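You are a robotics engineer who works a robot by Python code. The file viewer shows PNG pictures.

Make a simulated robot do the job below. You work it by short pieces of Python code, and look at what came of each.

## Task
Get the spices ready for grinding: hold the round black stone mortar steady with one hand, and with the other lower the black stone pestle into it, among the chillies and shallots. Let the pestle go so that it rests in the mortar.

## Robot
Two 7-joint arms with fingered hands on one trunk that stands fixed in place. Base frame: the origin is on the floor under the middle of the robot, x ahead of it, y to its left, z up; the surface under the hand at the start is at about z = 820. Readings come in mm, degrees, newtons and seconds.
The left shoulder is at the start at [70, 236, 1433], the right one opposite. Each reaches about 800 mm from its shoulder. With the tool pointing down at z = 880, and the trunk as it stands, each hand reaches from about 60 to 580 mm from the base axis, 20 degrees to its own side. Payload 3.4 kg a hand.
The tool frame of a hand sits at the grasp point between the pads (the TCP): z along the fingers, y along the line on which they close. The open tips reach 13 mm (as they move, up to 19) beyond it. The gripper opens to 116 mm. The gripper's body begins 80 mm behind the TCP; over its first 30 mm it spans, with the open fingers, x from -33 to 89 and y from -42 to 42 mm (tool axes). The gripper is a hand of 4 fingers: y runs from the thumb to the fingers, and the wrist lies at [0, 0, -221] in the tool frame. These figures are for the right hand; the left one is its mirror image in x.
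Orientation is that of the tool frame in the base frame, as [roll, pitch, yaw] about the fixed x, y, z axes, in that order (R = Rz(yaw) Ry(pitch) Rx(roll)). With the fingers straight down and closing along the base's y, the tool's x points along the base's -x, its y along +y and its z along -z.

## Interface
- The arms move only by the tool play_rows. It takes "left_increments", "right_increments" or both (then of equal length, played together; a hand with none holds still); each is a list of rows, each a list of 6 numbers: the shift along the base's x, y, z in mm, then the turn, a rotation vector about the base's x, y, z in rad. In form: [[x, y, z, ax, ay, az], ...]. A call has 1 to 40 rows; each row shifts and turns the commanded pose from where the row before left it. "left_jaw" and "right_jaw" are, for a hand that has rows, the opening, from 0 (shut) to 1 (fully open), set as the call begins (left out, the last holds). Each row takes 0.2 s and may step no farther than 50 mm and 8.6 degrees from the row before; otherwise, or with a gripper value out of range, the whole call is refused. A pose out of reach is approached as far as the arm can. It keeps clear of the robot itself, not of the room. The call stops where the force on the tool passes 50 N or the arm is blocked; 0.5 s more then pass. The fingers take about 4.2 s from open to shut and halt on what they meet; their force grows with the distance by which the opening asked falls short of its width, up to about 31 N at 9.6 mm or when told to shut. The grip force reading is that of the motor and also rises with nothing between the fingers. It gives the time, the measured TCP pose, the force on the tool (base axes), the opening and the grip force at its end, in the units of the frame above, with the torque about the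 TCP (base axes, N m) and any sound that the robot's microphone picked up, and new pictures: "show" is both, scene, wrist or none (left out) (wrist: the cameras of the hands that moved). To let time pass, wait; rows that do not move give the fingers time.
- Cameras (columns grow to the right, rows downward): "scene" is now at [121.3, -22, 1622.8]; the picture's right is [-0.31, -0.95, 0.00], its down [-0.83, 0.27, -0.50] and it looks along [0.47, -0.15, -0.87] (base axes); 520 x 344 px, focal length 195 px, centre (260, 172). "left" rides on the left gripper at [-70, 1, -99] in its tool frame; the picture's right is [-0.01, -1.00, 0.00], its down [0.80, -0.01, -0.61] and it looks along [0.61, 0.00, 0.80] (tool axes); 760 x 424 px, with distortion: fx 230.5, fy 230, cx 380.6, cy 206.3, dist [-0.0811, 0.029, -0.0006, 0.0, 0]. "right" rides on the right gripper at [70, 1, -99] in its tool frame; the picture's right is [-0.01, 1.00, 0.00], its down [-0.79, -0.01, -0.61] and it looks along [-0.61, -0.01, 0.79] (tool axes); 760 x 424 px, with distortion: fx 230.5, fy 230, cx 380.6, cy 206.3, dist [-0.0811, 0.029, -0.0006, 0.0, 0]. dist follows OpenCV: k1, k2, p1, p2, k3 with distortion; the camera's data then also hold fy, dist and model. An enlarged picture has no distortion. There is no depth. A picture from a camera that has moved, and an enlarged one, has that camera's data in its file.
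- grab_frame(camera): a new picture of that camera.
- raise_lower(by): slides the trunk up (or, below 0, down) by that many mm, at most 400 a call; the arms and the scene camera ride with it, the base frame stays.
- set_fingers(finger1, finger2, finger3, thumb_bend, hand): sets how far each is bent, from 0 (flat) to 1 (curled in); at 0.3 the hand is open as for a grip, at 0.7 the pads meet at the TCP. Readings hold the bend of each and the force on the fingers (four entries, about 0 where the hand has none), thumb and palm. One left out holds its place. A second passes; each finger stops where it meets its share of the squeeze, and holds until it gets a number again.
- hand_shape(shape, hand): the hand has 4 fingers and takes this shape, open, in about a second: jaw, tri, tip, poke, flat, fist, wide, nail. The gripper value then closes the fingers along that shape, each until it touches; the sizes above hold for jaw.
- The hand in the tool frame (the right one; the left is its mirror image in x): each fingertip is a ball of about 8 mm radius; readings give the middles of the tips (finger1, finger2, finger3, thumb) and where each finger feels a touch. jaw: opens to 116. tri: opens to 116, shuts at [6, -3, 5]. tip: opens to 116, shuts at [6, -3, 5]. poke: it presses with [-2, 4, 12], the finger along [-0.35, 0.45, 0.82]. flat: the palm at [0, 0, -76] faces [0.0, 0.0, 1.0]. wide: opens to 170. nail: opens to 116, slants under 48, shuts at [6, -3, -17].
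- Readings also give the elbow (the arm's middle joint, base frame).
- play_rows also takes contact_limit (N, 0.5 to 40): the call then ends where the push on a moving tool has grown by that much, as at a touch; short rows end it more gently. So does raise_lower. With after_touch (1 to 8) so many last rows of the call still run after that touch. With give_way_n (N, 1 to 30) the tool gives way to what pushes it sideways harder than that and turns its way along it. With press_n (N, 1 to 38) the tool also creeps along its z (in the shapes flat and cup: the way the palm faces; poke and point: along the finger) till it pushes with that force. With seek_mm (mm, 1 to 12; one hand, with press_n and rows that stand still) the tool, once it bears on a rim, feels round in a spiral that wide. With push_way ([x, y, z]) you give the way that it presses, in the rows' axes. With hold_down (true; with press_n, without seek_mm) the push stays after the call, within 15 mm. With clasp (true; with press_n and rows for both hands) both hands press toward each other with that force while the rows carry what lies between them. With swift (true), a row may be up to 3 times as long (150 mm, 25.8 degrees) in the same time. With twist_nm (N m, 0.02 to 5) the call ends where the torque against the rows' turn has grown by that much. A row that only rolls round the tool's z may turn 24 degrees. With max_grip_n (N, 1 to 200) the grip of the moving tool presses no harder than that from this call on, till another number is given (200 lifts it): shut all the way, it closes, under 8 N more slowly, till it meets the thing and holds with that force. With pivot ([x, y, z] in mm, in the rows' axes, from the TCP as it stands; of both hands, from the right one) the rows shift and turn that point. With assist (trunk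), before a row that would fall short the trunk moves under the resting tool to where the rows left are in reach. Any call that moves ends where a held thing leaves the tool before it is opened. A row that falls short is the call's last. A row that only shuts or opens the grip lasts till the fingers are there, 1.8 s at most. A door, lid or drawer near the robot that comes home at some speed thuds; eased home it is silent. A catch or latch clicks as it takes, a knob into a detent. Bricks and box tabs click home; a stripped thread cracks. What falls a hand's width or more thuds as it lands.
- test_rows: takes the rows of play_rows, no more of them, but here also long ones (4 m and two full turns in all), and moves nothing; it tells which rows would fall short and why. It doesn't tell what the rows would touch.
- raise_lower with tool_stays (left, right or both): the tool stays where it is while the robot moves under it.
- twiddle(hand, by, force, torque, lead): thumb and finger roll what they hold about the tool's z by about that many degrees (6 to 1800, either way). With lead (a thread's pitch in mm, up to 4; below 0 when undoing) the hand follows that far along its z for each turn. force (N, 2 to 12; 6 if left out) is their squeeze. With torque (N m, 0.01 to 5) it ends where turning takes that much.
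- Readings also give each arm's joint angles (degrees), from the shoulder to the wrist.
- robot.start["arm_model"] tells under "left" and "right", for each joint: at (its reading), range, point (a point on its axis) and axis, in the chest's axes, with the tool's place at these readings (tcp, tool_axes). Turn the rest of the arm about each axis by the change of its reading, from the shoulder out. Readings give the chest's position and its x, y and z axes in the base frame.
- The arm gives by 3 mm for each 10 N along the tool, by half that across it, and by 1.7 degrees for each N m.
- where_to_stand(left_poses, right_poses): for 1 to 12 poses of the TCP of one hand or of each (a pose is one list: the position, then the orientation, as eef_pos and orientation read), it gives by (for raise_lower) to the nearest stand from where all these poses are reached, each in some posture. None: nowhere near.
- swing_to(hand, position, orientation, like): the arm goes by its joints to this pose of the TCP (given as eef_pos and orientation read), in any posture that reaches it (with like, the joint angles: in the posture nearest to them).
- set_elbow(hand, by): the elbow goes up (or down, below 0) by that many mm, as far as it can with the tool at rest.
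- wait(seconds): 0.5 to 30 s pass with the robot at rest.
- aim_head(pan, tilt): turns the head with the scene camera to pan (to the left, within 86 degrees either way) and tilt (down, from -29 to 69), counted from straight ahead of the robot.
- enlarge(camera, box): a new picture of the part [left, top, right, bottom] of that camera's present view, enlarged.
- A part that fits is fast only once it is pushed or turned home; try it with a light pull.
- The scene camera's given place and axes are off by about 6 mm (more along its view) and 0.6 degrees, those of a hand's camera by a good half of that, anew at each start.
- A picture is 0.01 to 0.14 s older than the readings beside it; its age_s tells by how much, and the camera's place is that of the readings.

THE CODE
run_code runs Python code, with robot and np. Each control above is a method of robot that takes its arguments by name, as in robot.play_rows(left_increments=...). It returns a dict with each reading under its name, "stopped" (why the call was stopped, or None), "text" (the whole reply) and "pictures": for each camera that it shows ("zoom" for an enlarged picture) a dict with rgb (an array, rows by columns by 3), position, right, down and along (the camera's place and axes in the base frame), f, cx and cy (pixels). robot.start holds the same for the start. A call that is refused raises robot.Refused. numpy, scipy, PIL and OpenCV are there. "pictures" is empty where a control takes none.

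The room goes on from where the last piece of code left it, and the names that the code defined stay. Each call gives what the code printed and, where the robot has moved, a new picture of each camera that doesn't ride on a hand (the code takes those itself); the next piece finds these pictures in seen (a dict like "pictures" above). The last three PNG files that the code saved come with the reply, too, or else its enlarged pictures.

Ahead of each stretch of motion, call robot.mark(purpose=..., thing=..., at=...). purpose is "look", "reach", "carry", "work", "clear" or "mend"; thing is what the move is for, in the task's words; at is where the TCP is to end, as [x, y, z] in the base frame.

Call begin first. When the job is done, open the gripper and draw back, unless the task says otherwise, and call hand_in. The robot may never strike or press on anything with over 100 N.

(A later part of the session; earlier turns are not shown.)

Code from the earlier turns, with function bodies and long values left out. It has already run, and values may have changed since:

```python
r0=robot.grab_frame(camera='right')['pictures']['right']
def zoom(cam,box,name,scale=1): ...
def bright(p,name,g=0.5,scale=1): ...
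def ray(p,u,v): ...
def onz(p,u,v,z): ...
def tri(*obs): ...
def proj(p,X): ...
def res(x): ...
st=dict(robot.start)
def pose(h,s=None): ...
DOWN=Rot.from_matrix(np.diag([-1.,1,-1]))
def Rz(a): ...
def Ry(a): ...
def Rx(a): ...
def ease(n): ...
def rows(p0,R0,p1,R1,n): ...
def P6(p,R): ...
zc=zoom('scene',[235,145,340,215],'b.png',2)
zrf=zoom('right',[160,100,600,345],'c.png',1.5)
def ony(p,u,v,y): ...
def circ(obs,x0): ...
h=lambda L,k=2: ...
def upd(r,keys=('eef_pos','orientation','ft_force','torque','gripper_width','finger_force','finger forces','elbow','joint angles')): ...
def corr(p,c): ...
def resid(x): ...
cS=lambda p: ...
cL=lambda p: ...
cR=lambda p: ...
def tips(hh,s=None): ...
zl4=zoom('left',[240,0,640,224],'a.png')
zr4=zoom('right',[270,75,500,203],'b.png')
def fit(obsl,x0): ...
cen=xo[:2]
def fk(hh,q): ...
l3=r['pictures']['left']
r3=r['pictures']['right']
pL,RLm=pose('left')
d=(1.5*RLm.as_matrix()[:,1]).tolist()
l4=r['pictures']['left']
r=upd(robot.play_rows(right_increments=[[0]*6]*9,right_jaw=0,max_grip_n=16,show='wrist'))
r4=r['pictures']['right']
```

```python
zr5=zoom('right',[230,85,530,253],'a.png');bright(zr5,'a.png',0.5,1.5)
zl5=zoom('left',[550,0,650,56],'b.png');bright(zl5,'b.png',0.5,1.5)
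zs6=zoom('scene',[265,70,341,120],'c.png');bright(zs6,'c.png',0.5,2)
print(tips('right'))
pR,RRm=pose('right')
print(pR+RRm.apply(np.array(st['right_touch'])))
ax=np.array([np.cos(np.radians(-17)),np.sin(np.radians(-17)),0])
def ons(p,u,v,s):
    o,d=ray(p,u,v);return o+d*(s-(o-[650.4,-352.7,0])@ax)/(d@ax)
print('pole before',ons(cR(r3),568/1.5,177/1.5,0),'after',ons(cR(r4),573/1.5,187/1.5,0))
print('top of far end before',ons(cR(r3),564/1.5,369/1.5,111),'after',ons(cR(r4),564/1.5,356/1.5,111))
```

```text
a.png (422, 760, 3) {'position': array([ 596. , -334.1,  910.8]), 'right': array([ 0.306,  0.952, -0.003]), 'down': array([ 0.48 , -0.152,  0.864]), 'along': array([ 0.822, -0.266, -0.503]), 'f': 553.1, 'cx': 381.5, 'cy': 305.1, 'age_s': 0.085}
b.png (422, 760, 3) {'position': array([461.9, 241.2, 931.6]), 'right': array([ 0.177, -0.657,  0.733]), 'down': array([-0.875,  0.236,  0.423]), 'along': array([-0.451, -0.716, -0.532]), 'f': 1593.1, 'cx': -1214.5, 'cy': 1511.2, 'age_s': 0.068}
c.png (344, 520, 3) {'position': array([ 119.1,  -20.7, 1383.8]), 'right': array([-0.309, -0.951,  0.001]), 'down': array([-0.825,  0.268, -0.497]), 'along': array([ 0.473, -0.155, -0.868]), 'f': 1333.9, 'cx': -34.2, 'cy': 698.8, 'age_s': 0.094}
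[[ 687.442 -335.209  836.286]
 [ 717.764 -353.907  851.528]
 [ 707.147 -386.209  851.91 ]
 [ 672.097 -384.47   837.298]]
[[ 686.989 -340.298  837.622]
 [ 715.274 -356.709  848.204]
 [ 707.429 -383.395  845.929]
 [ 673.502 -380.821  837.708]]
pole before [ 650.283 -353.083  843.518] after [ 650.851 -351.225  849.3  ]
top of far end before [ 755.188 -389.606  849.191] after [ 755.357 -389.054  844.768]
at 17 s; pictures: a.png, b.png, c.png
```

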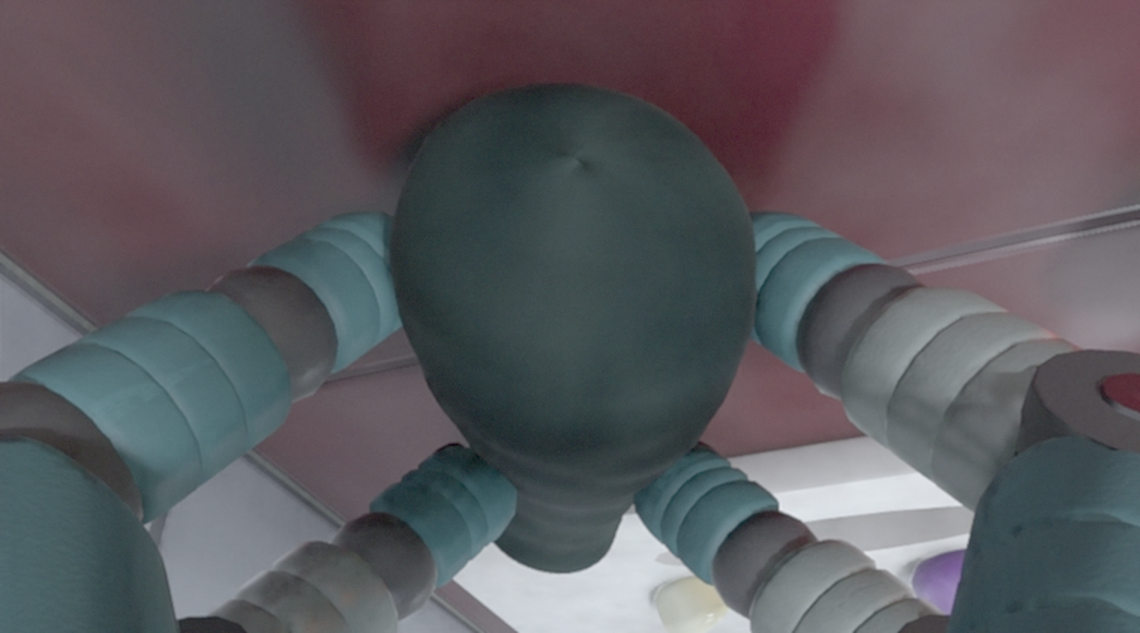

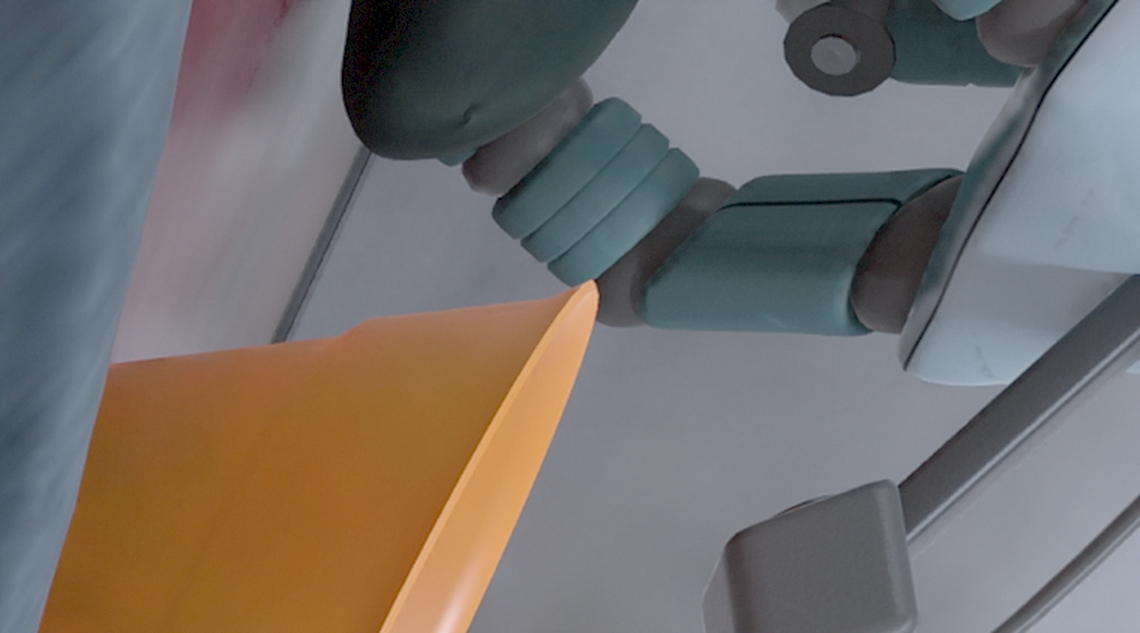

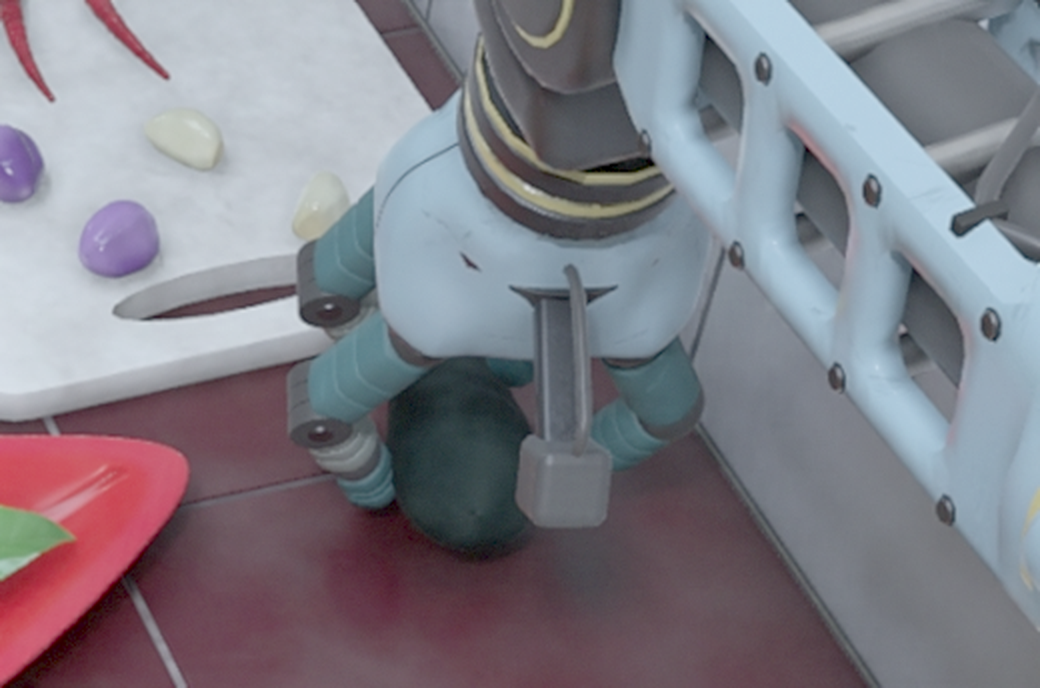

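```python
robot.mark(purpose='carry',thing='black stone pestle',at=[430,52,895])
r=upd(robot.play_rows(right_increments=rows(pR,RRm,pR+[-6,3,24],RRm,5),show='wrist'))
print(r['right_fingertips'],r['right_touch'],r['right_bend'])
r5=r['pictures']['right']
zr6=zoom('right',[230,85,530,253],'a.png');bright(zr6,'a.png',0.5,1.5)
```

```text
t 18.8 stopped None chest [3.1, 1.7, 1195.1]
  left {'eef_pos': [411.7, 154.4, 865.8], 'orientation': [-132.8, -0.5, -166.0], 'ft_force': [-1.4, 2.0, -0.8], 'torque': [0.1, -0.04, -0.02], 'gripper_width': 21.3, 'finger_force': 14.4, 'finger forces': [11.9, 13.0, 10.6, 0.0, 12.9, 0.0], 'elbow': [160.2, 488.2, 1144.3], 'joint angles': [60.5, 74.1, -91.1, 115.6, -67.2, 32.3, -60.6]}
  right {'eef_pos': [688.4, -363.4, 869.2], 'orientation': [-179.7, 22.2, 162.8], 'ft_force': [0.3, 0.0, -1.9], 'torque': [-0.04, -0.11, 0.02], 'gripper_width': 31.7, 'finger_force': 16.5, 'finger forces': [15.6, 4.7, 6.4, 0.0, 16.0, 0.1], 'elbow': [303.7, -338.5, 1083.9], 'joint angles': [59.5, 25.3, -37.8, 43.0, 35.9, -71.5, -67.8]}
[[18.7, 26.3, 4.5], [-18.8, 12.0, 2.3], [-18.5, -6.0, -0.8], [18.4, -25.3, 3.8]] [[17.5, 22.0, 2.8], [-13.7, 11.8, 10.0], [-13.5, -4.6, 8.1], [17.8, -20.7, 3.6]] [0.58, 0.68, 0.72, 0.57]
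a.png (422, 760, 3) {'position': array([ 589.7, -332.2,  934.3]), 'right': array([ 0.306,  0.952, -0.003]), 'down': array([ 0.484, -0.153,  0.862]), 'along': array([ 0.82 , -0.265, -0.508]), 'f': 553.1, 'cx': 381.5, 'cy': 305.1, 'age_s': 0.078}
at 19 s; pictures: scene, a.png
```

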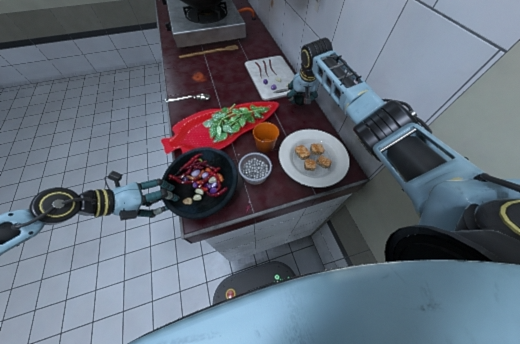

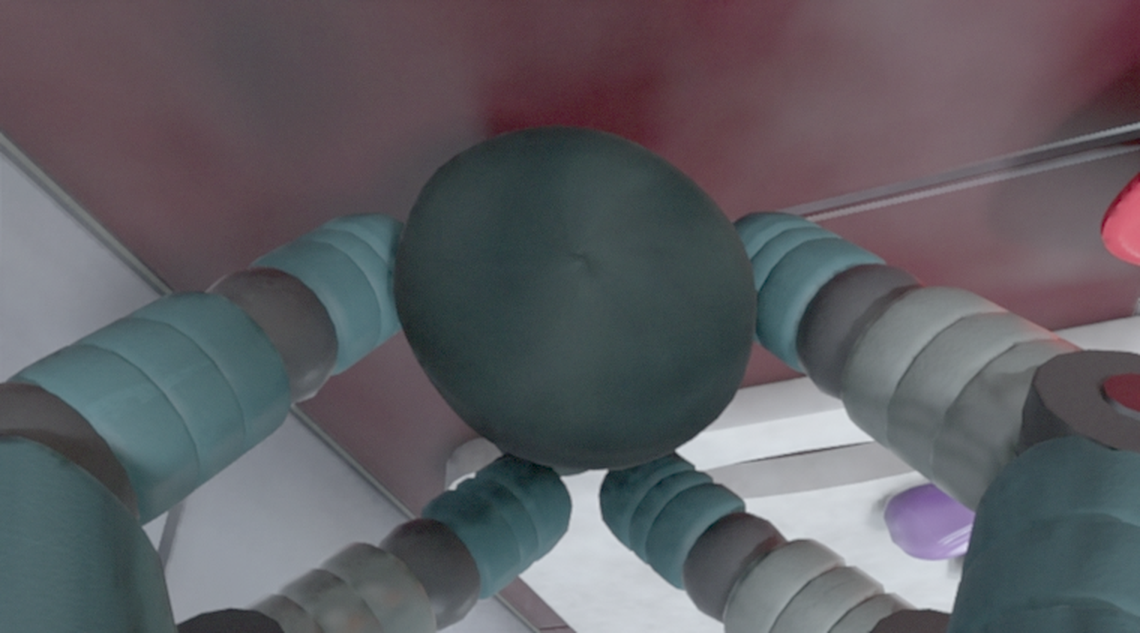

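```python
print('plate far rim',onz(cR(zrf),470/1.5,60/1.5,835),onz(cR(zrf),470/1.5,60/1.5,850))
pR,RRm=pose('right')
npt=np.array([18.55,0.5,4.15])
N0=pR+RRm.apply(npt);N1=N0-53*ax;N1[2]=834.5
R7=Rz(-17.2)*Ry(-7)*DOWN
T1=N1-R7.apply(npt);print(N0,N1,T1,np.linalg.norm(T1-221*R7.as_matrix()[:,2]-[68,-235,1195]))
print(robot.test_rows(right_increments=rows(pR,RRm,T1,R7,10))['text'])
robot.mark(purpose='mend',thing='black stone pestle',at=T1.tolist())
r=upd(robot.set_fingers(finger1=0.7,thumb_bend=0.7,finger2=0.52,finger3=0.52,hand='right'))
print(r['right_fingertips'],r.get('right_touch'),r['right_bend'])
zr7=zoom('right',[230,85,530,253],'a.png');bright(zr7,'a.png',0.5,1.5)
```

```text
plate far rim [ 548.621 -311.687  835.   ] [ 544.165 -309.012  850.   ]
[ 673.633 -358.328  858.346] [ 622.949 -342.833  834.5  ] [ 639.907 -348.605  840.88 ] 572.3920891399025
every row is in reach
right fingertips at the last pose, as now bent (base frame): [[629.0, -318.0, 834.0], [661.0, -343.0, 840.0], [655.0, -359.0, 843.0], [614.0, -368.0, 834.0]]
t 19.9 stopped None chest [3.0, 1.8, 1195.1]
  left {'eef_pos': [411.7, 154.4, 865.8], 'orientation': [-132.8, -0.5, -166.0], 'ft_force': [-1.8, 1.0, 0.1], 'torque': [0.05, 0.01, -0.05], 'gripper_width': 21.3, 'finger_force': 14.0, 'finger forces': [11.9, 13.0, 10.5, 0.1, 12.9, 0.0], 'elbow': [160.2, 488.2, 1144.3], 'joint angles': [60.5, 74.1, -91.1, 115.6, -67.2, 32.3, -60.6]}
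  right {'eef_pos': [688.1, -363.3, 868.8], 'orientation': [-179.7, 22.1, 162.8], 'ft_force': [0.3, 0.0, -2.1], 'torque': [-0.01, 0.0, 0.0], 'gripper_width': 40.3, 'finger_force': 1.6, 'finger forces': [1.9, 0.1, 0.0, 0.1, 1.7, 0.0], 'elbow': [303.7, -338.5, 1083.9], 'joint angles': [59.5, 25.3, -37.8, 42.9, 35.9, -71.5, -67.8]}
[[19.7, 26.7, 7.4], [-18.3, 24.3, 1.2], [-19.1, -18.2, 0.9], [17.9, -28.0, 5.1]] [[17.1, 19.4, 7.1], None, None, [17.0, -22.0, 6.1]] [0.57, 0.6, 0.64, 0.57]
a.png (422, 760, 3) {'position': array([ 589.5, -332.1,  934.1]), 'right': array([ 0.306,  0.952, -0.003]), 'down': array([ 0.485, -0.154,  0.861]), 'along': array([ 0.819, -0.265, -0.509]), 'f': 553.1, 'cx': 381.5, 'cy': 305.1, 'age_s': 0.073}
at 20 s; pictures: scene, a.png
```

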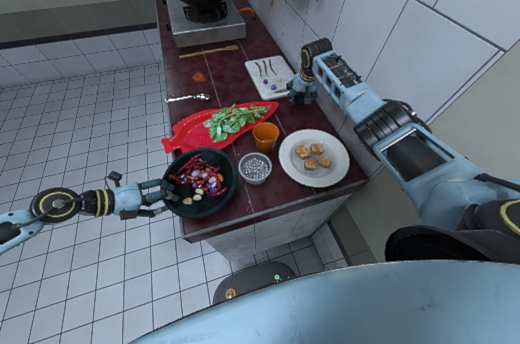

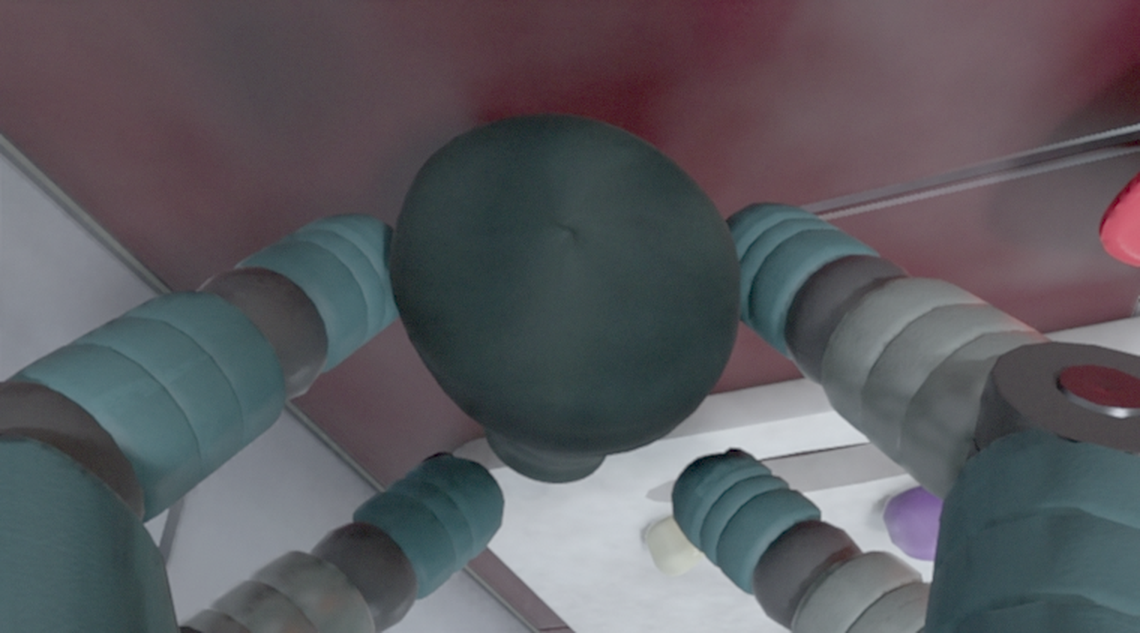

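```python
r=upd(robot.wait(seconds=0.5))
print(r['right_fingertips'],r.get('right_touch'),r['right_bend'],r.get('right_mean force'),r.get('sound'))
zr7=zoom('right',[230,85,530,253],'a.png');bright(zr7,'a.png',0.5,1.5)
```

```text
t 20.4 stopped None chest [3.0, 1.8, 1195.1]
  left {'eef_pos': [411.7, 154.4, 865.8], 'orientation': [-132.8, -0.5, -166.0], 'ft_force': [-2.2, 0.2, 0.0], 'torque': [0.04, 0.01, -0.04], 'gripper_width': 21.3, 'finger_force': 14.5, 'finger forces': [11.8, 13.1, 10.6, 0.0, 13.1, 0.1], 'elbow': [160.2, 488.2, 1144.3], 'joint angles': [60.5, 74.1, -91.1, 115.6, -67.2, 32.3, -60.6]}
  right {'eef_pos': [688.1, -363.3, 868.8], 'orientation': [-179.7, 22.1, 162.8], 'ft_force': [-0.8, -0.2, -1.2], 'torque': [0.04, -0.02, -0.03], 'gripper_width': 40.3, 'finger_force': 2.1, 'finger forces': [1.9, 0.0, 0.0, 0.0, 1.8, 0.0], 'elbow': [303.7, -338.5, 1083.9], 'joint angles': [59.5, 25.3, -37.8, 42.9, 35.9, -71.5, -67.8]}
[[19.7, 26.7, 7.4], [-18.4, 25.1, 1.5], [-18.7, -19.4, 1.0], [17.9, -28.0, 5.1]] [[17.4, 19.8, 6.7], None, None, [16.3, -21.7, 5.8]] [0.57, 0.59, 0.64, 0.57] [-0.24, 0.11, -1.5] None
a.png (422, 760, 3) {'position': array([ 589.5, -332.1,  934. ]), 'right': array([ 0.306,  0.952, -0.003]), 'down': array([ 0.485, -0.154,  0.861]), 'along': array([ 0.819, -0.265, -0.509]), 'f': 553.1, 'cx': 381.5, 'cy': 305.1, 'age_s': 0.081}
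at 20 s; pictures: scene, a.png
```

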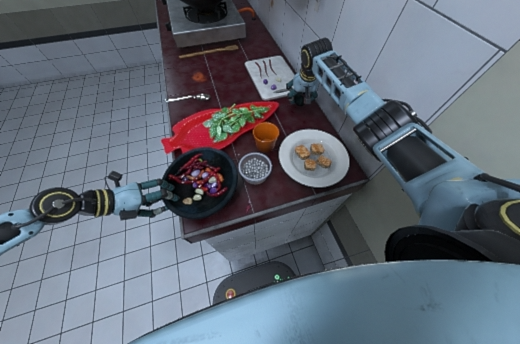

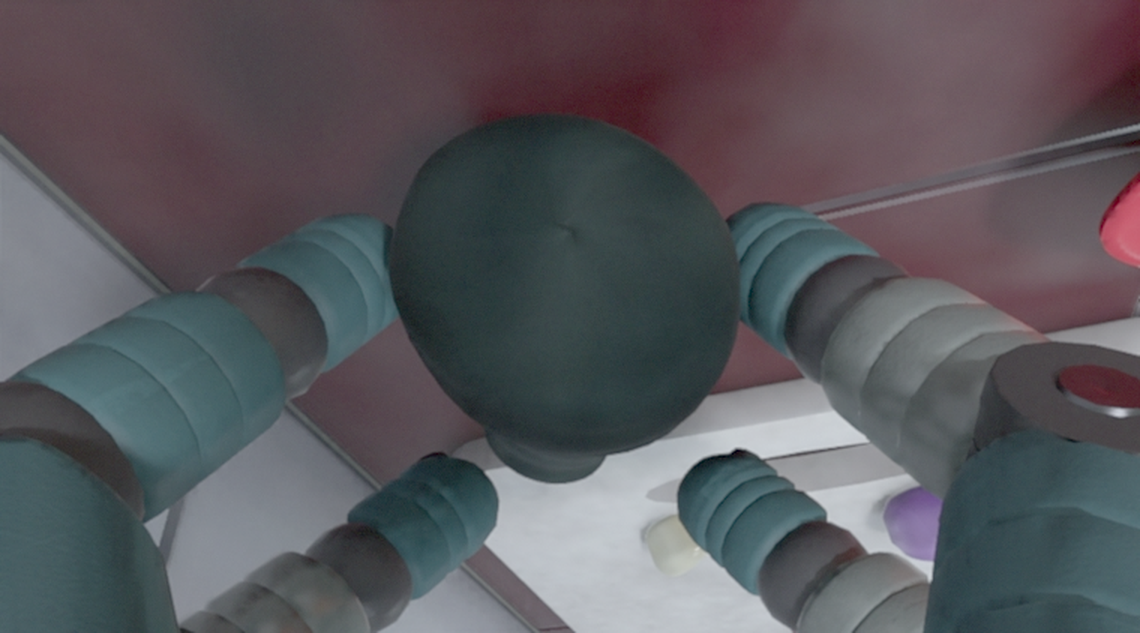

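```python
pR,RRm=pose('right')
T1=N1-R7.apply(np.array([18.7,0,5.0]));print(T1)
r=upd(robot.play_rows(right_increments=[[0]*6]*2+rows(pR,RRm,T1,R7,10),right_jaw=0.29,contact_limit=7,show='wrist'))
print(r['right_fingertips'],r.get('right_touch'),r['right_bend'],r.get('right_mean force'))
print(tips('right'))
r6=r['pictures']['right'];bright(r6,'r.png',0.55,1.5)
zr8=zoom('right',[230,85,530,253],'a.png');bright(zr8,'a.png',0.5,1.5)
zl6=zoom('left',[545,0,685,78],'b.png');bright(zl6,'b.png',0.5,1.5)
```

```text
[ 640.098 -348.141  841.742]
t 23.9 stopped stopped in row 12 (right hand): the force on the tool changed by as much as was asked; the commanded pose now lies on the row's line, as far along as the tool got chest [2.7, 1.9, 1195.0]
  left {'eef_pos': [411.7, 154.4, 865.8], 'orientation': [-132.8, -0.5, -166.0], 'ft_force': [-0.6, 0.5, -0.2], 'torque': [0.06, -0.05, -0.02], 'gripper_width': 21.3, 'finger_force': 14.2, 'finger forces': [11.9, 12.8, 11.2, 0.0, 13.0, 0.1], 'elbow': [160.2, 488.2, 1144.3], 'joint angles': [60.5, 74.1, -91.1, 115.6, -67.2, 32.3, -60.6]}
  right {'eef_pos': [649.3, -349.6, 847.0], 'orientation': [179.9, 9.5, 162.8], 'ft_force': [-1.1, 0.1, 0.1], 'torque': [-0.08, -0.15, -0.01], 'gripper_width': 34.7, 'finger_force': 5.6, 'finger forces': [6.5, 2.8, 4.0, 0.0, 6.2, 0.1], 'elbow': [310.3, -326.8, 1088.6], 'joint angles': [61.3, 22.9, -36.9, 36.8, 39.7, -80.8, -71.3]}
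[[19.1, 26.1, 5.9], [-18.7, 23.5, 3.8], [-18.7, -19.7, 2.7], [18.1, -26.9, 5.3]] [[16.6, 20.6, 5.7], [-17.9, 16.6, 5.9], [-16.6, -15.3, 6.0], [17.8, -21.5, 4.0]] [0.58, 0.6, 0.62, 0.57] None
[[ 639.948 -319.373  838.073]
 [ 674.462 -332.782  846.379]
 [ 661.526 -374.002  847.39 ]
 [ 625.138 -370.27   838.739]]
a.png (422, 760, 3) {'position': array([ 568.3, -323.5,  934.2]), 'right': array([0.306, 0.952, 0.002]), 'down': array([ 0.652, -0.211,  0.729]), 'along': array([ 0.694, -0.221, -0.685]), 'f': 553.1, 'cx': 381.5, 'cy': 305.1, 'age_s': 0.083}
b.png (422, 760, 3) {'position': array([461.9, 241.3, 931.5]), 'right': array([ 0.178, -0.656,  0.733]), 'down': array([-0.874,  0.236,  0.424]), 'along': array([-0.451, -0.716, -0.532]), 'f': 1136.2, 'cx': -824.9, 'cy': 1077.7, 'age_s': 0.067}
at 24 s; pictures: scene, r.png, a.png, b.png
```

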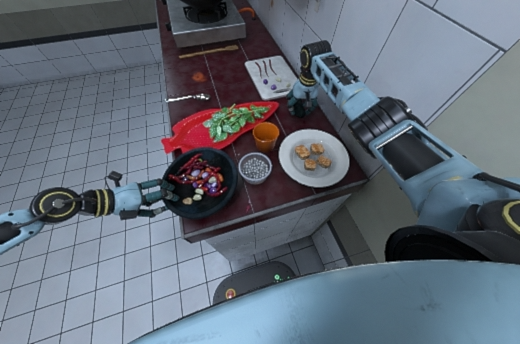

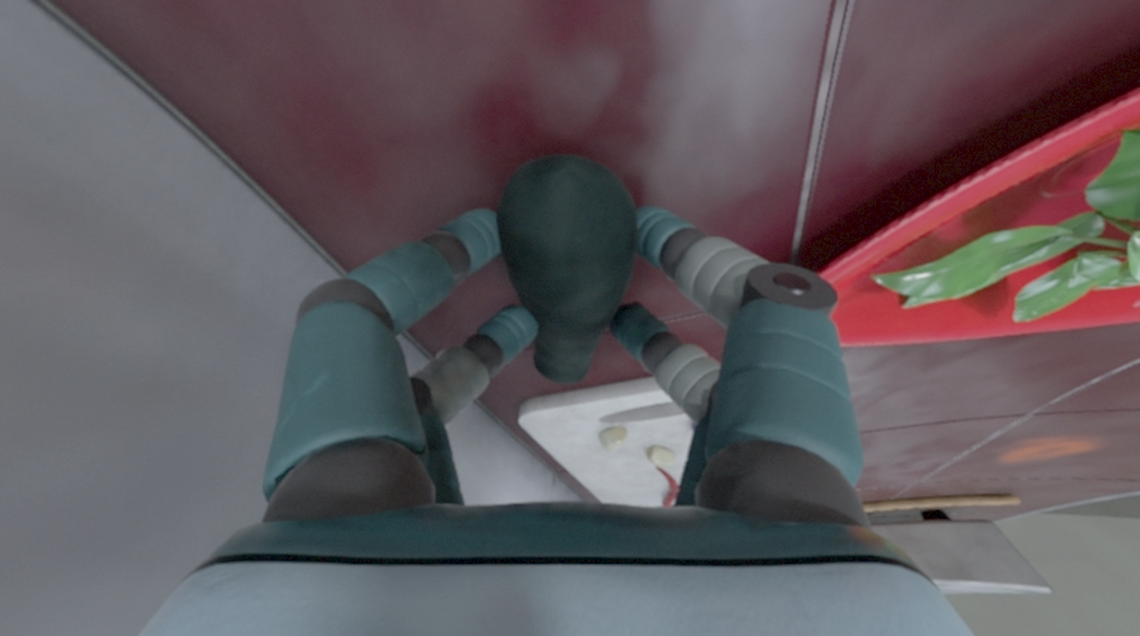

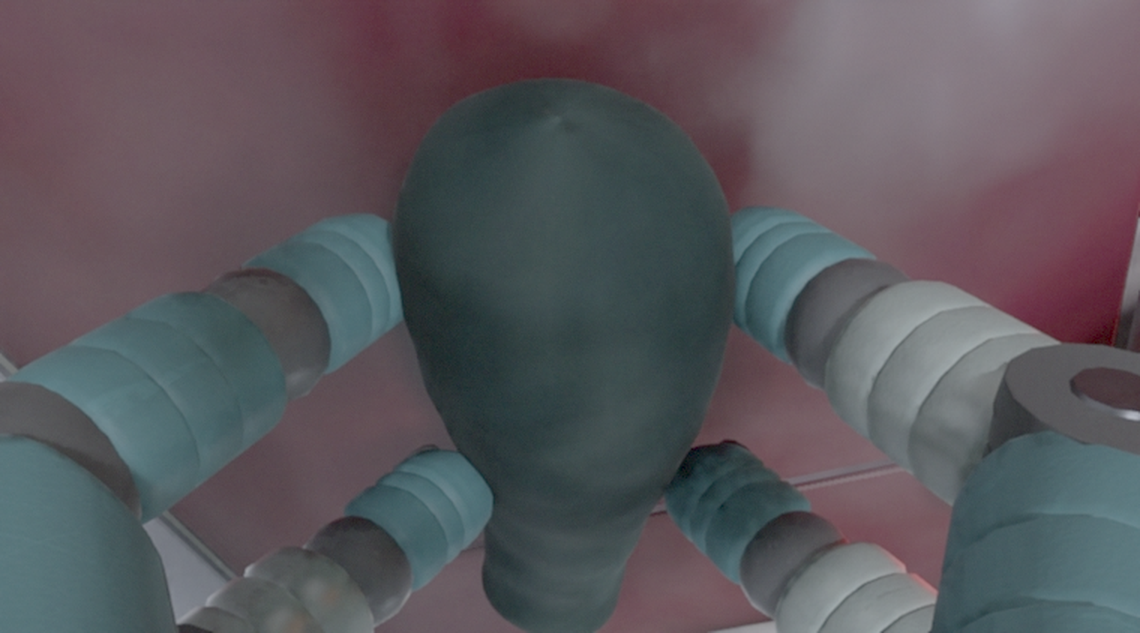

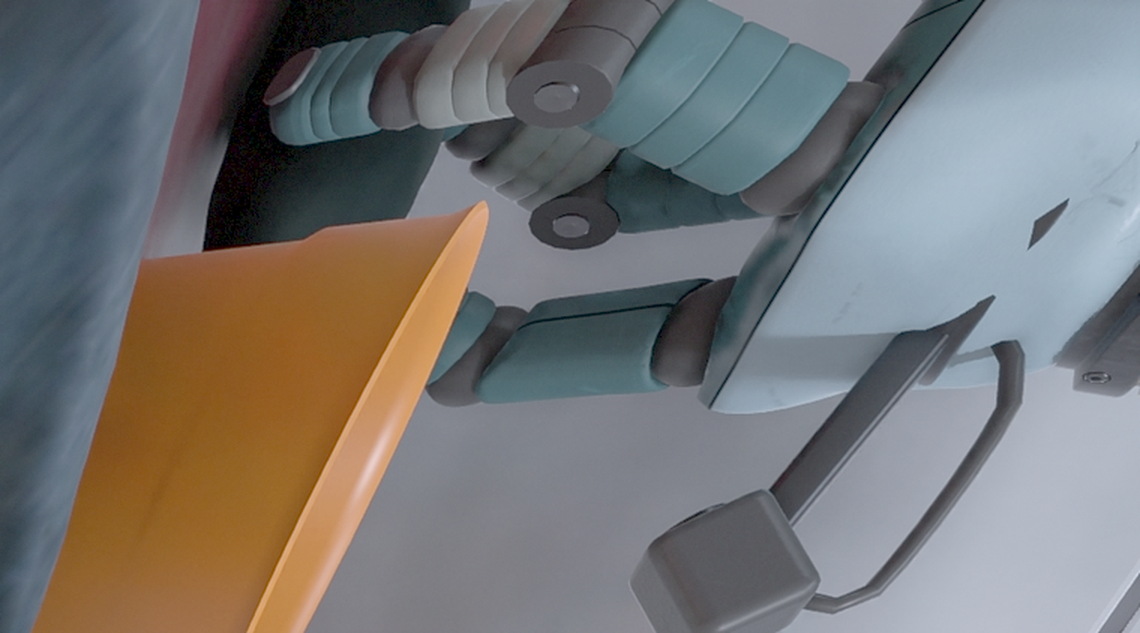

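```python
pR,RRm=pose('right')
for s0 in (-46,-43,-40):
    print(s0,'pole',ons(cR(zr8),558/1.5,122/1.5,s0),'far top',ons(cR(r6),562/1.5,383/1.5,s0+111))
# width-based depth of far end and belly
for p,a_,b_ in ((cR(zr8),(483,575),(620,590)),(cR(zr4),(490,548),(622,558)),(cR(zr8),(396,235),(734,260)),(cR(zr5),(391,250),(755,280))):
    for z in (835,840,845):
        A,B=onz(p,a_[0]/1.5,a_[1]/1.5,z),onz(p,b_[0]/1.5,b_[1]/1.5,z);print(z,(A+B)/2,np.linalg.norm(A-B).round(1))
# side view: top and bottom of the belly on the vertical plane of the axis
nrm=np.array([-ax[1],ax[0],0])
for u,v in h([(205,240),(212,180),(240,80),(412,212),(438,150),(300,100)],1.5):
    o,d=ray(cL(zl6),u,v);print(o+d*((pR-o)@nrm)/(d@nrm))
print(proj(cL(zl6),tips('right'))*1.5)
```

```text
-46 pole [ 607.092 -337.021  855.631] far top [ 711.906 -373.842  845.962]
-43 pole [ 609.923 -338.022  849.167] far top [ 714.739 -374.838  844.159]
-40 pole [ 612.754 -339.024  842.703] far top [ 717.571 -375.835  842.357]
835 [ 709.382 -372.793  835.   ] 29.2
840 [ 702.515 -370.385  840.   ] 27.7
845 [ 695.649 -367.976  845.   ] 26.3
835 [ 762.318 -392.657  835.   ] 30.7
840 [ 755.66  -390.397  840.   ] 29.7
845 [ 749.002 -388.138  845.   ] 28.6
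835 [ 633.39  -344.655  835.   ] 47.0
840 [ 630.335 -343.658  840.   ] 44.6
845 [ 627.279 -342.66   845.   ] 42.3
835 [ 678.796 -360.063  835.   ] 48.7
840 [ 673.694 -358.461  840.   ] 45.5
845 [ 668.592 -356.858  845.   ] 42.4
[ 619.602 -340.52   827.152]
[ 631.998 -344.31   822.507]
[ 652.432 -350.558  818.064]
[ 624.785 -342.105  863.507]
[ 636.816 -345.783  862.286]
[ 647.773 -349.133  831.834]
[[311.519  89.957]
 [456.522 -96.574]
 [418.593  62.828]
 [281.746 252.55 ]]
at 24 s; pictures: none, as the robot has not moved
```

```python
R8=Rz(-17.5)*Ry(-8.5)*DOWN
T2=np.array([648.5,-349.8,838.5])
print(robot.test_rows(right_increments=rows(pR,RRm,T2,R8,4))['text'])
robot.mark(purpose='mend',thing='black stone pestle',at=T2.tolist())
r=upd(robot.play_rows(right_increments=[[0]*6]*2+rows(pR,RRm,T2,R8,5),right_jaw=0.42,contact_limit=6,show='wrist'))
print(tips('right'))
bright(r['pictures']['right'],'a.png',0.55,1.5)
if r['right_eef_pos'][2]<841:
    r=upd(robot.play_rows(right_increments=[[0]*6]*5,right_jaw=0,max_grip_n=14,show='wrist'))
    print(r['right_fingertips'],r.get('right_touch'),r['right_bend'],r.get('right_mean force'));print(tips('right'))
    r7=r['pictures']['right'];bright(r7,'r.png',0.55,1.5)
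    zl7=zoom('left',[545,0,685,78],'b.png');bright(zl7,'b.png',0.5,1.5)
```

```text
every row is in reach
right fingertips at the last pose, as now bent (base frame): [[639.0, -320.0, 831.0], [674.0, -334.0, 839.0], [661.0, -375.0, 839.0], [624.0, -371.0, 832.0]]
t 26.5 stopped None chest [2.9, 2.0, 1195.1]
  left {'eef_pos': [411.7, 154.5, 865.8], 'orientation': [-132.8, -0.5, -165.9], 'ft_force': [-1.8, 1.6, 0.5], 'torque': [0.03, -0.05, 0.0], 'gripper_width': 20.4, 'finger_force': 14.2, 'finger forces': [11.3, 12.8, 11.0, 0.0, 12.4, 0.0], 'elbow': [160.2, 488.2, 1144.3], 'joint angles': [60.5, 74.1, -91.1, 115.6, -67.2, 32.2, -60.6]}
  right {'eef_pos': [647.6, -350.7, 840.3], 'orientation': [179.8, 8.7, 162.7], 'ft_force': [0.6, 0.1, -0.3], 'torque': [0.01, -0.01, 0.01], 'gripper_width': 49.1, 'finger_force': 0.1, 'finger forces': [0.2, 0.2, 0.1, 0.0, 0.1, 0.0], 'elbow': [312.1, -318.0, 1092.4], 'joint angles': [62.0, 21.7, -37.1, 33.4, 39.6, -79.5, -72.4]}
[[ 639.725 -314.084  832.338]
 [ 676.077 -326.245  838.402]
 [ 657.052 -386.827  838.054]
 [ 621.176 -377.54   832.687]]
t 28.5 stopped None chest [3.1, 1.8, 1195.1]
  left {'eef_pos': [411.7, 154.5, 865.8], 'orientation': [-132.8, -0.5, -165.9], 'ft_force': [-2.8, 1.8, 0.3], 'torque': [0.03, -0.03, 0.0], 'gripper_width': 20.4, 'finger_force': 13.9, 'finger forces': [11.4, 12.8, 11.0, 0.1, 12.5, 0.0], 'elbow': [160.2, 488.2, 1144.3], 'joint angles': [60.5, 74.2, -91.1, 115.7, -67.2, 32.2, -60.7]}
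  right {'eef_pos': [648.2, -350.2, 838.5], 'orientation': [179.8, 8.7, 162.7], 'ft_force': [0.3, -0.3, -0.5], 'torque': [0.01, 0.03, 0.01], 'gripper_width': 34.0, 'finger_force': 14.0, 'finger forces': [12.4, 13.2, 11.0, 0.0, 15.1, 0.0], 'elbow': [312.1, -318.0, 1092.4], 'joint angles': [61.9, 21.7, -37.0, 33.4, 39.6, -79.5, -72.4]}
[[18.7, 24.7, 4.8], [-18.9, 24.3, 3.9], [-19.7, -22.4, 4.0], [19.5, -25.2, 4.6]] [[18.7, 20.5, 1.5], [-18.6, 20.2, 4.6], [-18.3, -16.3, 5.0], [18.8, -19.7, 4.0]] [0.59, 0.59, 0.6, 0.58] [0.27, -0.12, 0.11]
[[ 638.582 -321.317  831.012]
 [ 673.819 -332.714  837.588]
 [ 660.724 -377.548  837.449]
 [ 622.984 -368.723  830.916]]
b.png (422, 760, 3) {'position': array([461.9, 241.4, 931.5]), 'right': array([ 0.178, -0.656,  0.734]), 'down': array([-0.875,  0.236,  0.423]), 'along': array([-0.451, -0.717, -0.532]), 'f': 1136.2, 'cx': -824.9, 'cy': 1077.7, 'age_s': 0.064}
at 29 s; pictures: scene, a.png, r.png, b.png
```

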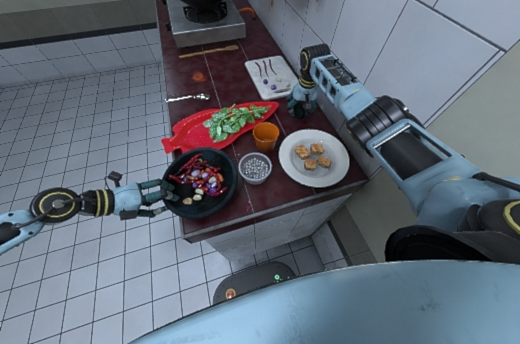

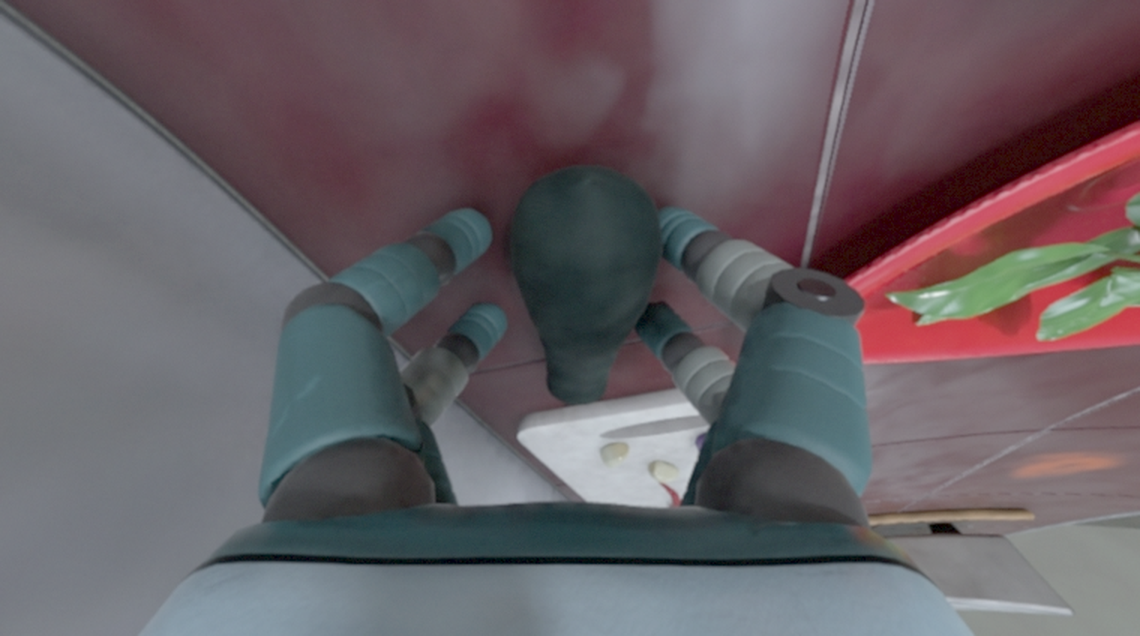

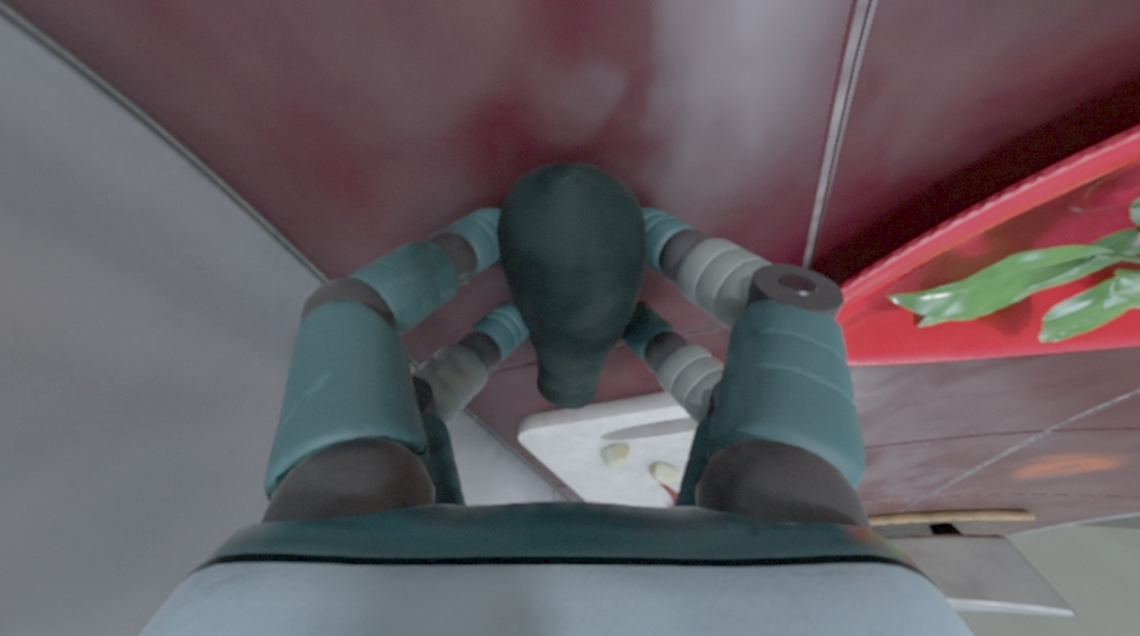

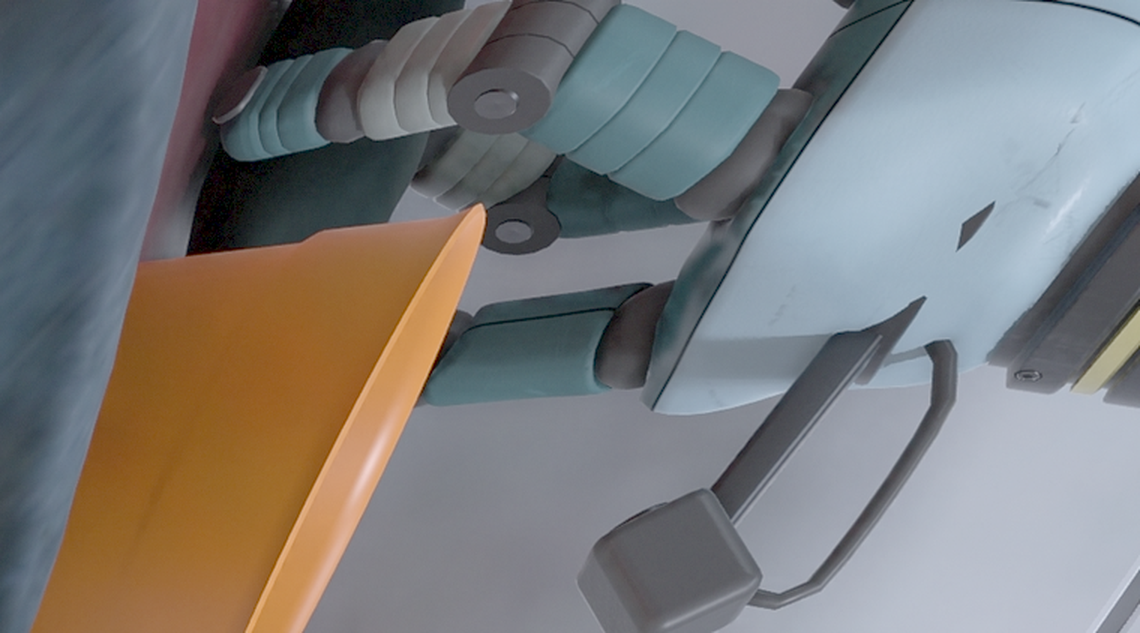

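```python
def intool(hh,p,u,v,x):
    P,R=pose(hh);o,d=ray(p,u,v);o=R.inv().apply(o-P);d=R.inv().apply(d);return o+d*(x-o[0])/d[0]
print('L knuckle',intool('left',l4,393/1.5,290/1.5,-31),intool('left',l4,352/1.5,300/1.5,-31))
print('R knuckle',intool('right',r7,797/1.5,288/1.5,31),intool('right',r7,843/1.5,298/1.5,31))
pL,RLm=pose('left')
print('cup',circ([(cS(zc),h([(194,245),(290,164),(386,245),(290,331)])),(cL(zl4),h([(1003,60),(912,254),(935,150),(985,160)],1.5)),(cR(r0),[(409,122),(440,154),(477,115),(447,86)])],[540,-180,900,38]))
def hand_pts(hh,P,R,w):
    # centre lines of the fingers (radius ~11), body and camera
    ky=36+0.32*w;pts=[]
    for sx in (-19,19):
        for sy in (-1,1):
            A=np.array([[sx,sy*(w/2+8),5],[sx,sy*ky,-27],[sx,sy*28,-78]])
            for i in range(2):pts+=list(np.linspace(A[i],A[i+1],8))
    sg=1 if hh=='right' else -1
    pts+=[[sg*78,0,-92],[sg*78,0,-110]]
    for x in (-22,0,22):
        for y in (-31,0,31):
            for z in (-90,-120,-160,-221):pts.append([x,y,z])
    return P+R.apply(np.array(pts))
from scipy.spatial.distance import cdist
HL=hand_pts('left',pL,RLm,21)
for psi in (-50,-35,-17,0,20,40,60):
    for T in ([438,58,888],[432,48,888],[432,40,888],[432,40,872]):
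        HR=hand_pts('right',np.array(T),Rz(psi)*Ry(-15)*DOWN,58)
        print(psi,T,(cdist(HL,HR).min()-24).round(1))
```

```text
L knuckle [-31.     35.525 -41.825] [-31.     42.298 -45.29 ]
R knuckle [ 31.     47.319 -42.063] [ 31.     55.006 -45.682]
cup (array([ 535.445, -171.979,  896.224,   44.15 ]), np.float64(4.781619652177812))
-50 [438, 58, 888] 19.8
-50 [432, 48, 888] 27.5
-50 [432, 40, 888] 31.5
-50 [432, 40, 872] 21.0
-35 [438, 58, 888] 11.1
-35 [432, 48, 888] 18.5
-35 [432, 40, 888] 26.1
-35 [432, 40, 872] 23.4
-17 [438, 58, 888] 7.4
-17 [432, 48, 888] 18.0
-17 [432, 40, 888] 24.3
-17 [432, 40, 872] 21.7
0 [438, 58, 888] 7.5
0 [432, 48, 888] 14.2
0 [432, 40, 888] 21.9
0 [432, 40, 872] 19.1
20 [438, 58, 888] 13.4
20 [432, 48, 888] 23.1
20 [432, 40, 888] 29.6
20 [432, 40, 872] 27.0
40 [438, 58, 888] 13.5
40 [432, 48, 888] 20.9
40 [432, 40, 888] 28.6
40 [432, 40, 872] 25.8
60 [438, 58, 888] 21.0
60 [432, 48, 888] 29.4
60 [432, 40, 888] 37.1
60 [432, 40, 872] 34.8
at 29 s; pictures: none, as the robot has not moved
```

```python
from scipy.interpolate import BSpline
def curve_rows(ctrl,R0,R1,n):
    ctrl=np.array(ctrl,float);k=min(3,len(ctrl)-1)
    kn=np.r_[[0]*k,np.linspace(0,1,len(ctrl)-k+1),[1]*k]
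    Q=BSpline(kn,ctrl,k)(np.linspace(0,1,600));s=np.r_[0,np.cumsum(np.linalg.norm(np.diff(Q,axis=0),axis=1))]
    e=ease(n);P=np.c_[[np.interp(e*s[-1],s,Q[:,i]) for i in range(3)]].T
    w=(R1*R0.inv()).as_rotvec()
    return np.c_[np.diff(P,axis=0),np.diff(e)[:,None]*w].tolist(),P
pR,RRm=pose('right');ft0=np.array(st['right_fingertips'])
RP=Rz(-20)*Ry(-12)*DOWN
robot.mark(purpose='carry',thing='black stone pestle',at=[436,50,890])
r=upd(robot.play_rows(right_increments=rows(pR,RRm,pR+[-4,4,35],RRm,5),show='wrist'))
ft=np.array(r['right_fingertips']);print(ft,r.get('right_touch'))
bright(r['pictures']['right'],'a.png',0.55,1.5)
if np.abs(ft-ft0).max()<2.0 and r['stopped'] is None:
    pR,RRm=pose('right')
    rw,P=curve_rows([pR,pR+[-8,12,85],[560,-190,965],[470,-20,965],[436,50,960],[436,50,920]],RRm,RP,19)
    print(P.round(0))
    tr=robot.test_rows(right_increments=rw);print(tr['text'])
    if tr['text'].startswith('every'):
        r=upd(robot.play_rows(right_increments=rw,show='wrist'))
        print(r['right_fingertips'],r.get('right_touch'))
        r8=r['pictures']['right'];bright(r8,'r.png',0.55,1.5)
        l8=robot.grab_frame(camera='left')['pictures']['left'];bright(l8,'l.png',0.55,1.5)
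        zs8=zoom('scene',[110,120,270,226],'c.png');bright(zs8,'c.png',0.55,2)
```

```text
t 30.0 stopped None chest [3.2, 1.8, 1195.1]
  left {'eef_pos': [411.7, 154.5, 865.8], 'orientation': [-132.8, -0.5, -165.9], 'ft_force': [-2.1, 2.1, 0.1], 'torque': [0.07, -0.03, 0.04], 'gripper_width': 20.4, 'finger_force': 14.4, 'finger forces': [11.5, 12.9, 11.0, 0.0, 12.5, 0.0], 'elbow': [160.2, 488.2, 1144.3], 'joint angles': [60.5, 74.2, -91.1, 115.7, -67.2, 32.2, -60.7]}
  right {'eef_pos': [644.6, -345.5, 872.9], 'orientation': [-179.9, 8.5, 162.2], 'ft_force': [-0.8, 0.5, -2.3], 'torque': [0.01, -0.01, 0.01], 'gripper_width': 34.0, 'finger_force': 14.2, 'finger forces': [12.4, 13.3, 11.0, 0.0, 14.9, 0.0], 'elbow': [305.2, -335.4, 1089.6], 'joint angles': [61.4, 24.5, -36.2, 42.4, 39.9, -86.3, -68.9]}
[[ 18.7  24.7   4.8]
 [-18.9  24.3   3.9]
 [-19.7 -22.4   4. ]
 [ 19.5 -25.2   4.6]] [[17.2, 20.4, 2.2], [-18.5, 19.9, 4.5], [-18.3, -17.5, 5.1], [18.3, -19.8, 3.8]]
[[ 645. -346.  873.]
 [ 644. -345.  877.]
 [ 643. -342.  888.]
 [ 639. -337.  905.]
 [ 632. -324.  925.]
 [ 621. -304.  943.]
 [ 606. -277.  954.]
 [ 589. -245.  960.]
 [ 571. -211.  963.]
 [ 552. -175.  964.]
 [ 533. -140.  964.]
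 [ 515. -104.  965.]
 [ 497.  -70.  964.]
 [ 480.  -38.  964.]
 [ 465.   -8.  963.]
 [ 452.   18.  959.]
 [ 442.   38.  950.]
 [ 437.   48.  936.]
 [ 436.   50.  924.]
 [ 436.   50.  920.]]
every row is in reach
right fingertips at the last pose, as now bent (base frame): [[428.0, 79.0, 913.0], [462.0, 66.0, 922.0], [446.0, 22.0, 921.0], [410.0, 32.0, 913.0]]
t 35.3 stopped None chest [4.0, 1.0, 1193.0]
  left {'eef_pos': [411.6, 154.5, 865.7], 'orientation': [-132.8, -0.3, -166.0], 'ft_force': [-2.5, -1.0, 1.3], 'torque': [0.02, -0.09, -0.01], 'gripper_width': 21.0, 'finger_force': 14.0, 'finger forces': [11.6, 12.7, 12.2, 0.0, 13.7, 0.0], 'elbow': [160.2, 488.2, 1144.3], 'joint angles': [60.6, 74.1, -91.1, 115.7, -67.3, 32.3, -60.4]}
  right {'eef_pos': [435.4, 49.5, 921.3], 'orientation': [179.9, 11.9, 160.3], 'ft_force': [0.9, -0.4, -2.9], 'torque': [0.01, 0.04, 0.0], 'gripper_width': 33.8, 'finger_force': 14.1, 'finger forces': [11.7, 13.7, 11.6, 0.0, 14.6, 0.0], 'elbow': [330.9, -233.9, 1109.1], 'joint angles': [71.6, 5.6, -81.3, 92.3, 60.0, -99.8, 12.2]}
[[18.7, 24.7, 4.8], [-18.9, 24.3, 3.9], [-19.7, -22.4, 4.0], [18.4, -24.9, 4.3]] [[17.9, 21.2, 1.6], [-18.9, 20.3, 3.9], [-17.3, -16.5, 5.9], [16.7, -19.3, 4.6]]
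c.png (344, 520, 3) {'position': array([ 119.2,  -19.8, 1382.9]), 'right': array([-0.309, -0.951,  0.002]), 'down': array([-0.825,  0.268, -0.497]), 'along': array([ 0.473, -0.155, -0.868]), 'f': 632.7, 'cx': 487.2, 'cy': 168.8, 'age_s': 0.085}
at 35 s; pictures: scene, r.png, l.png, c.png
```

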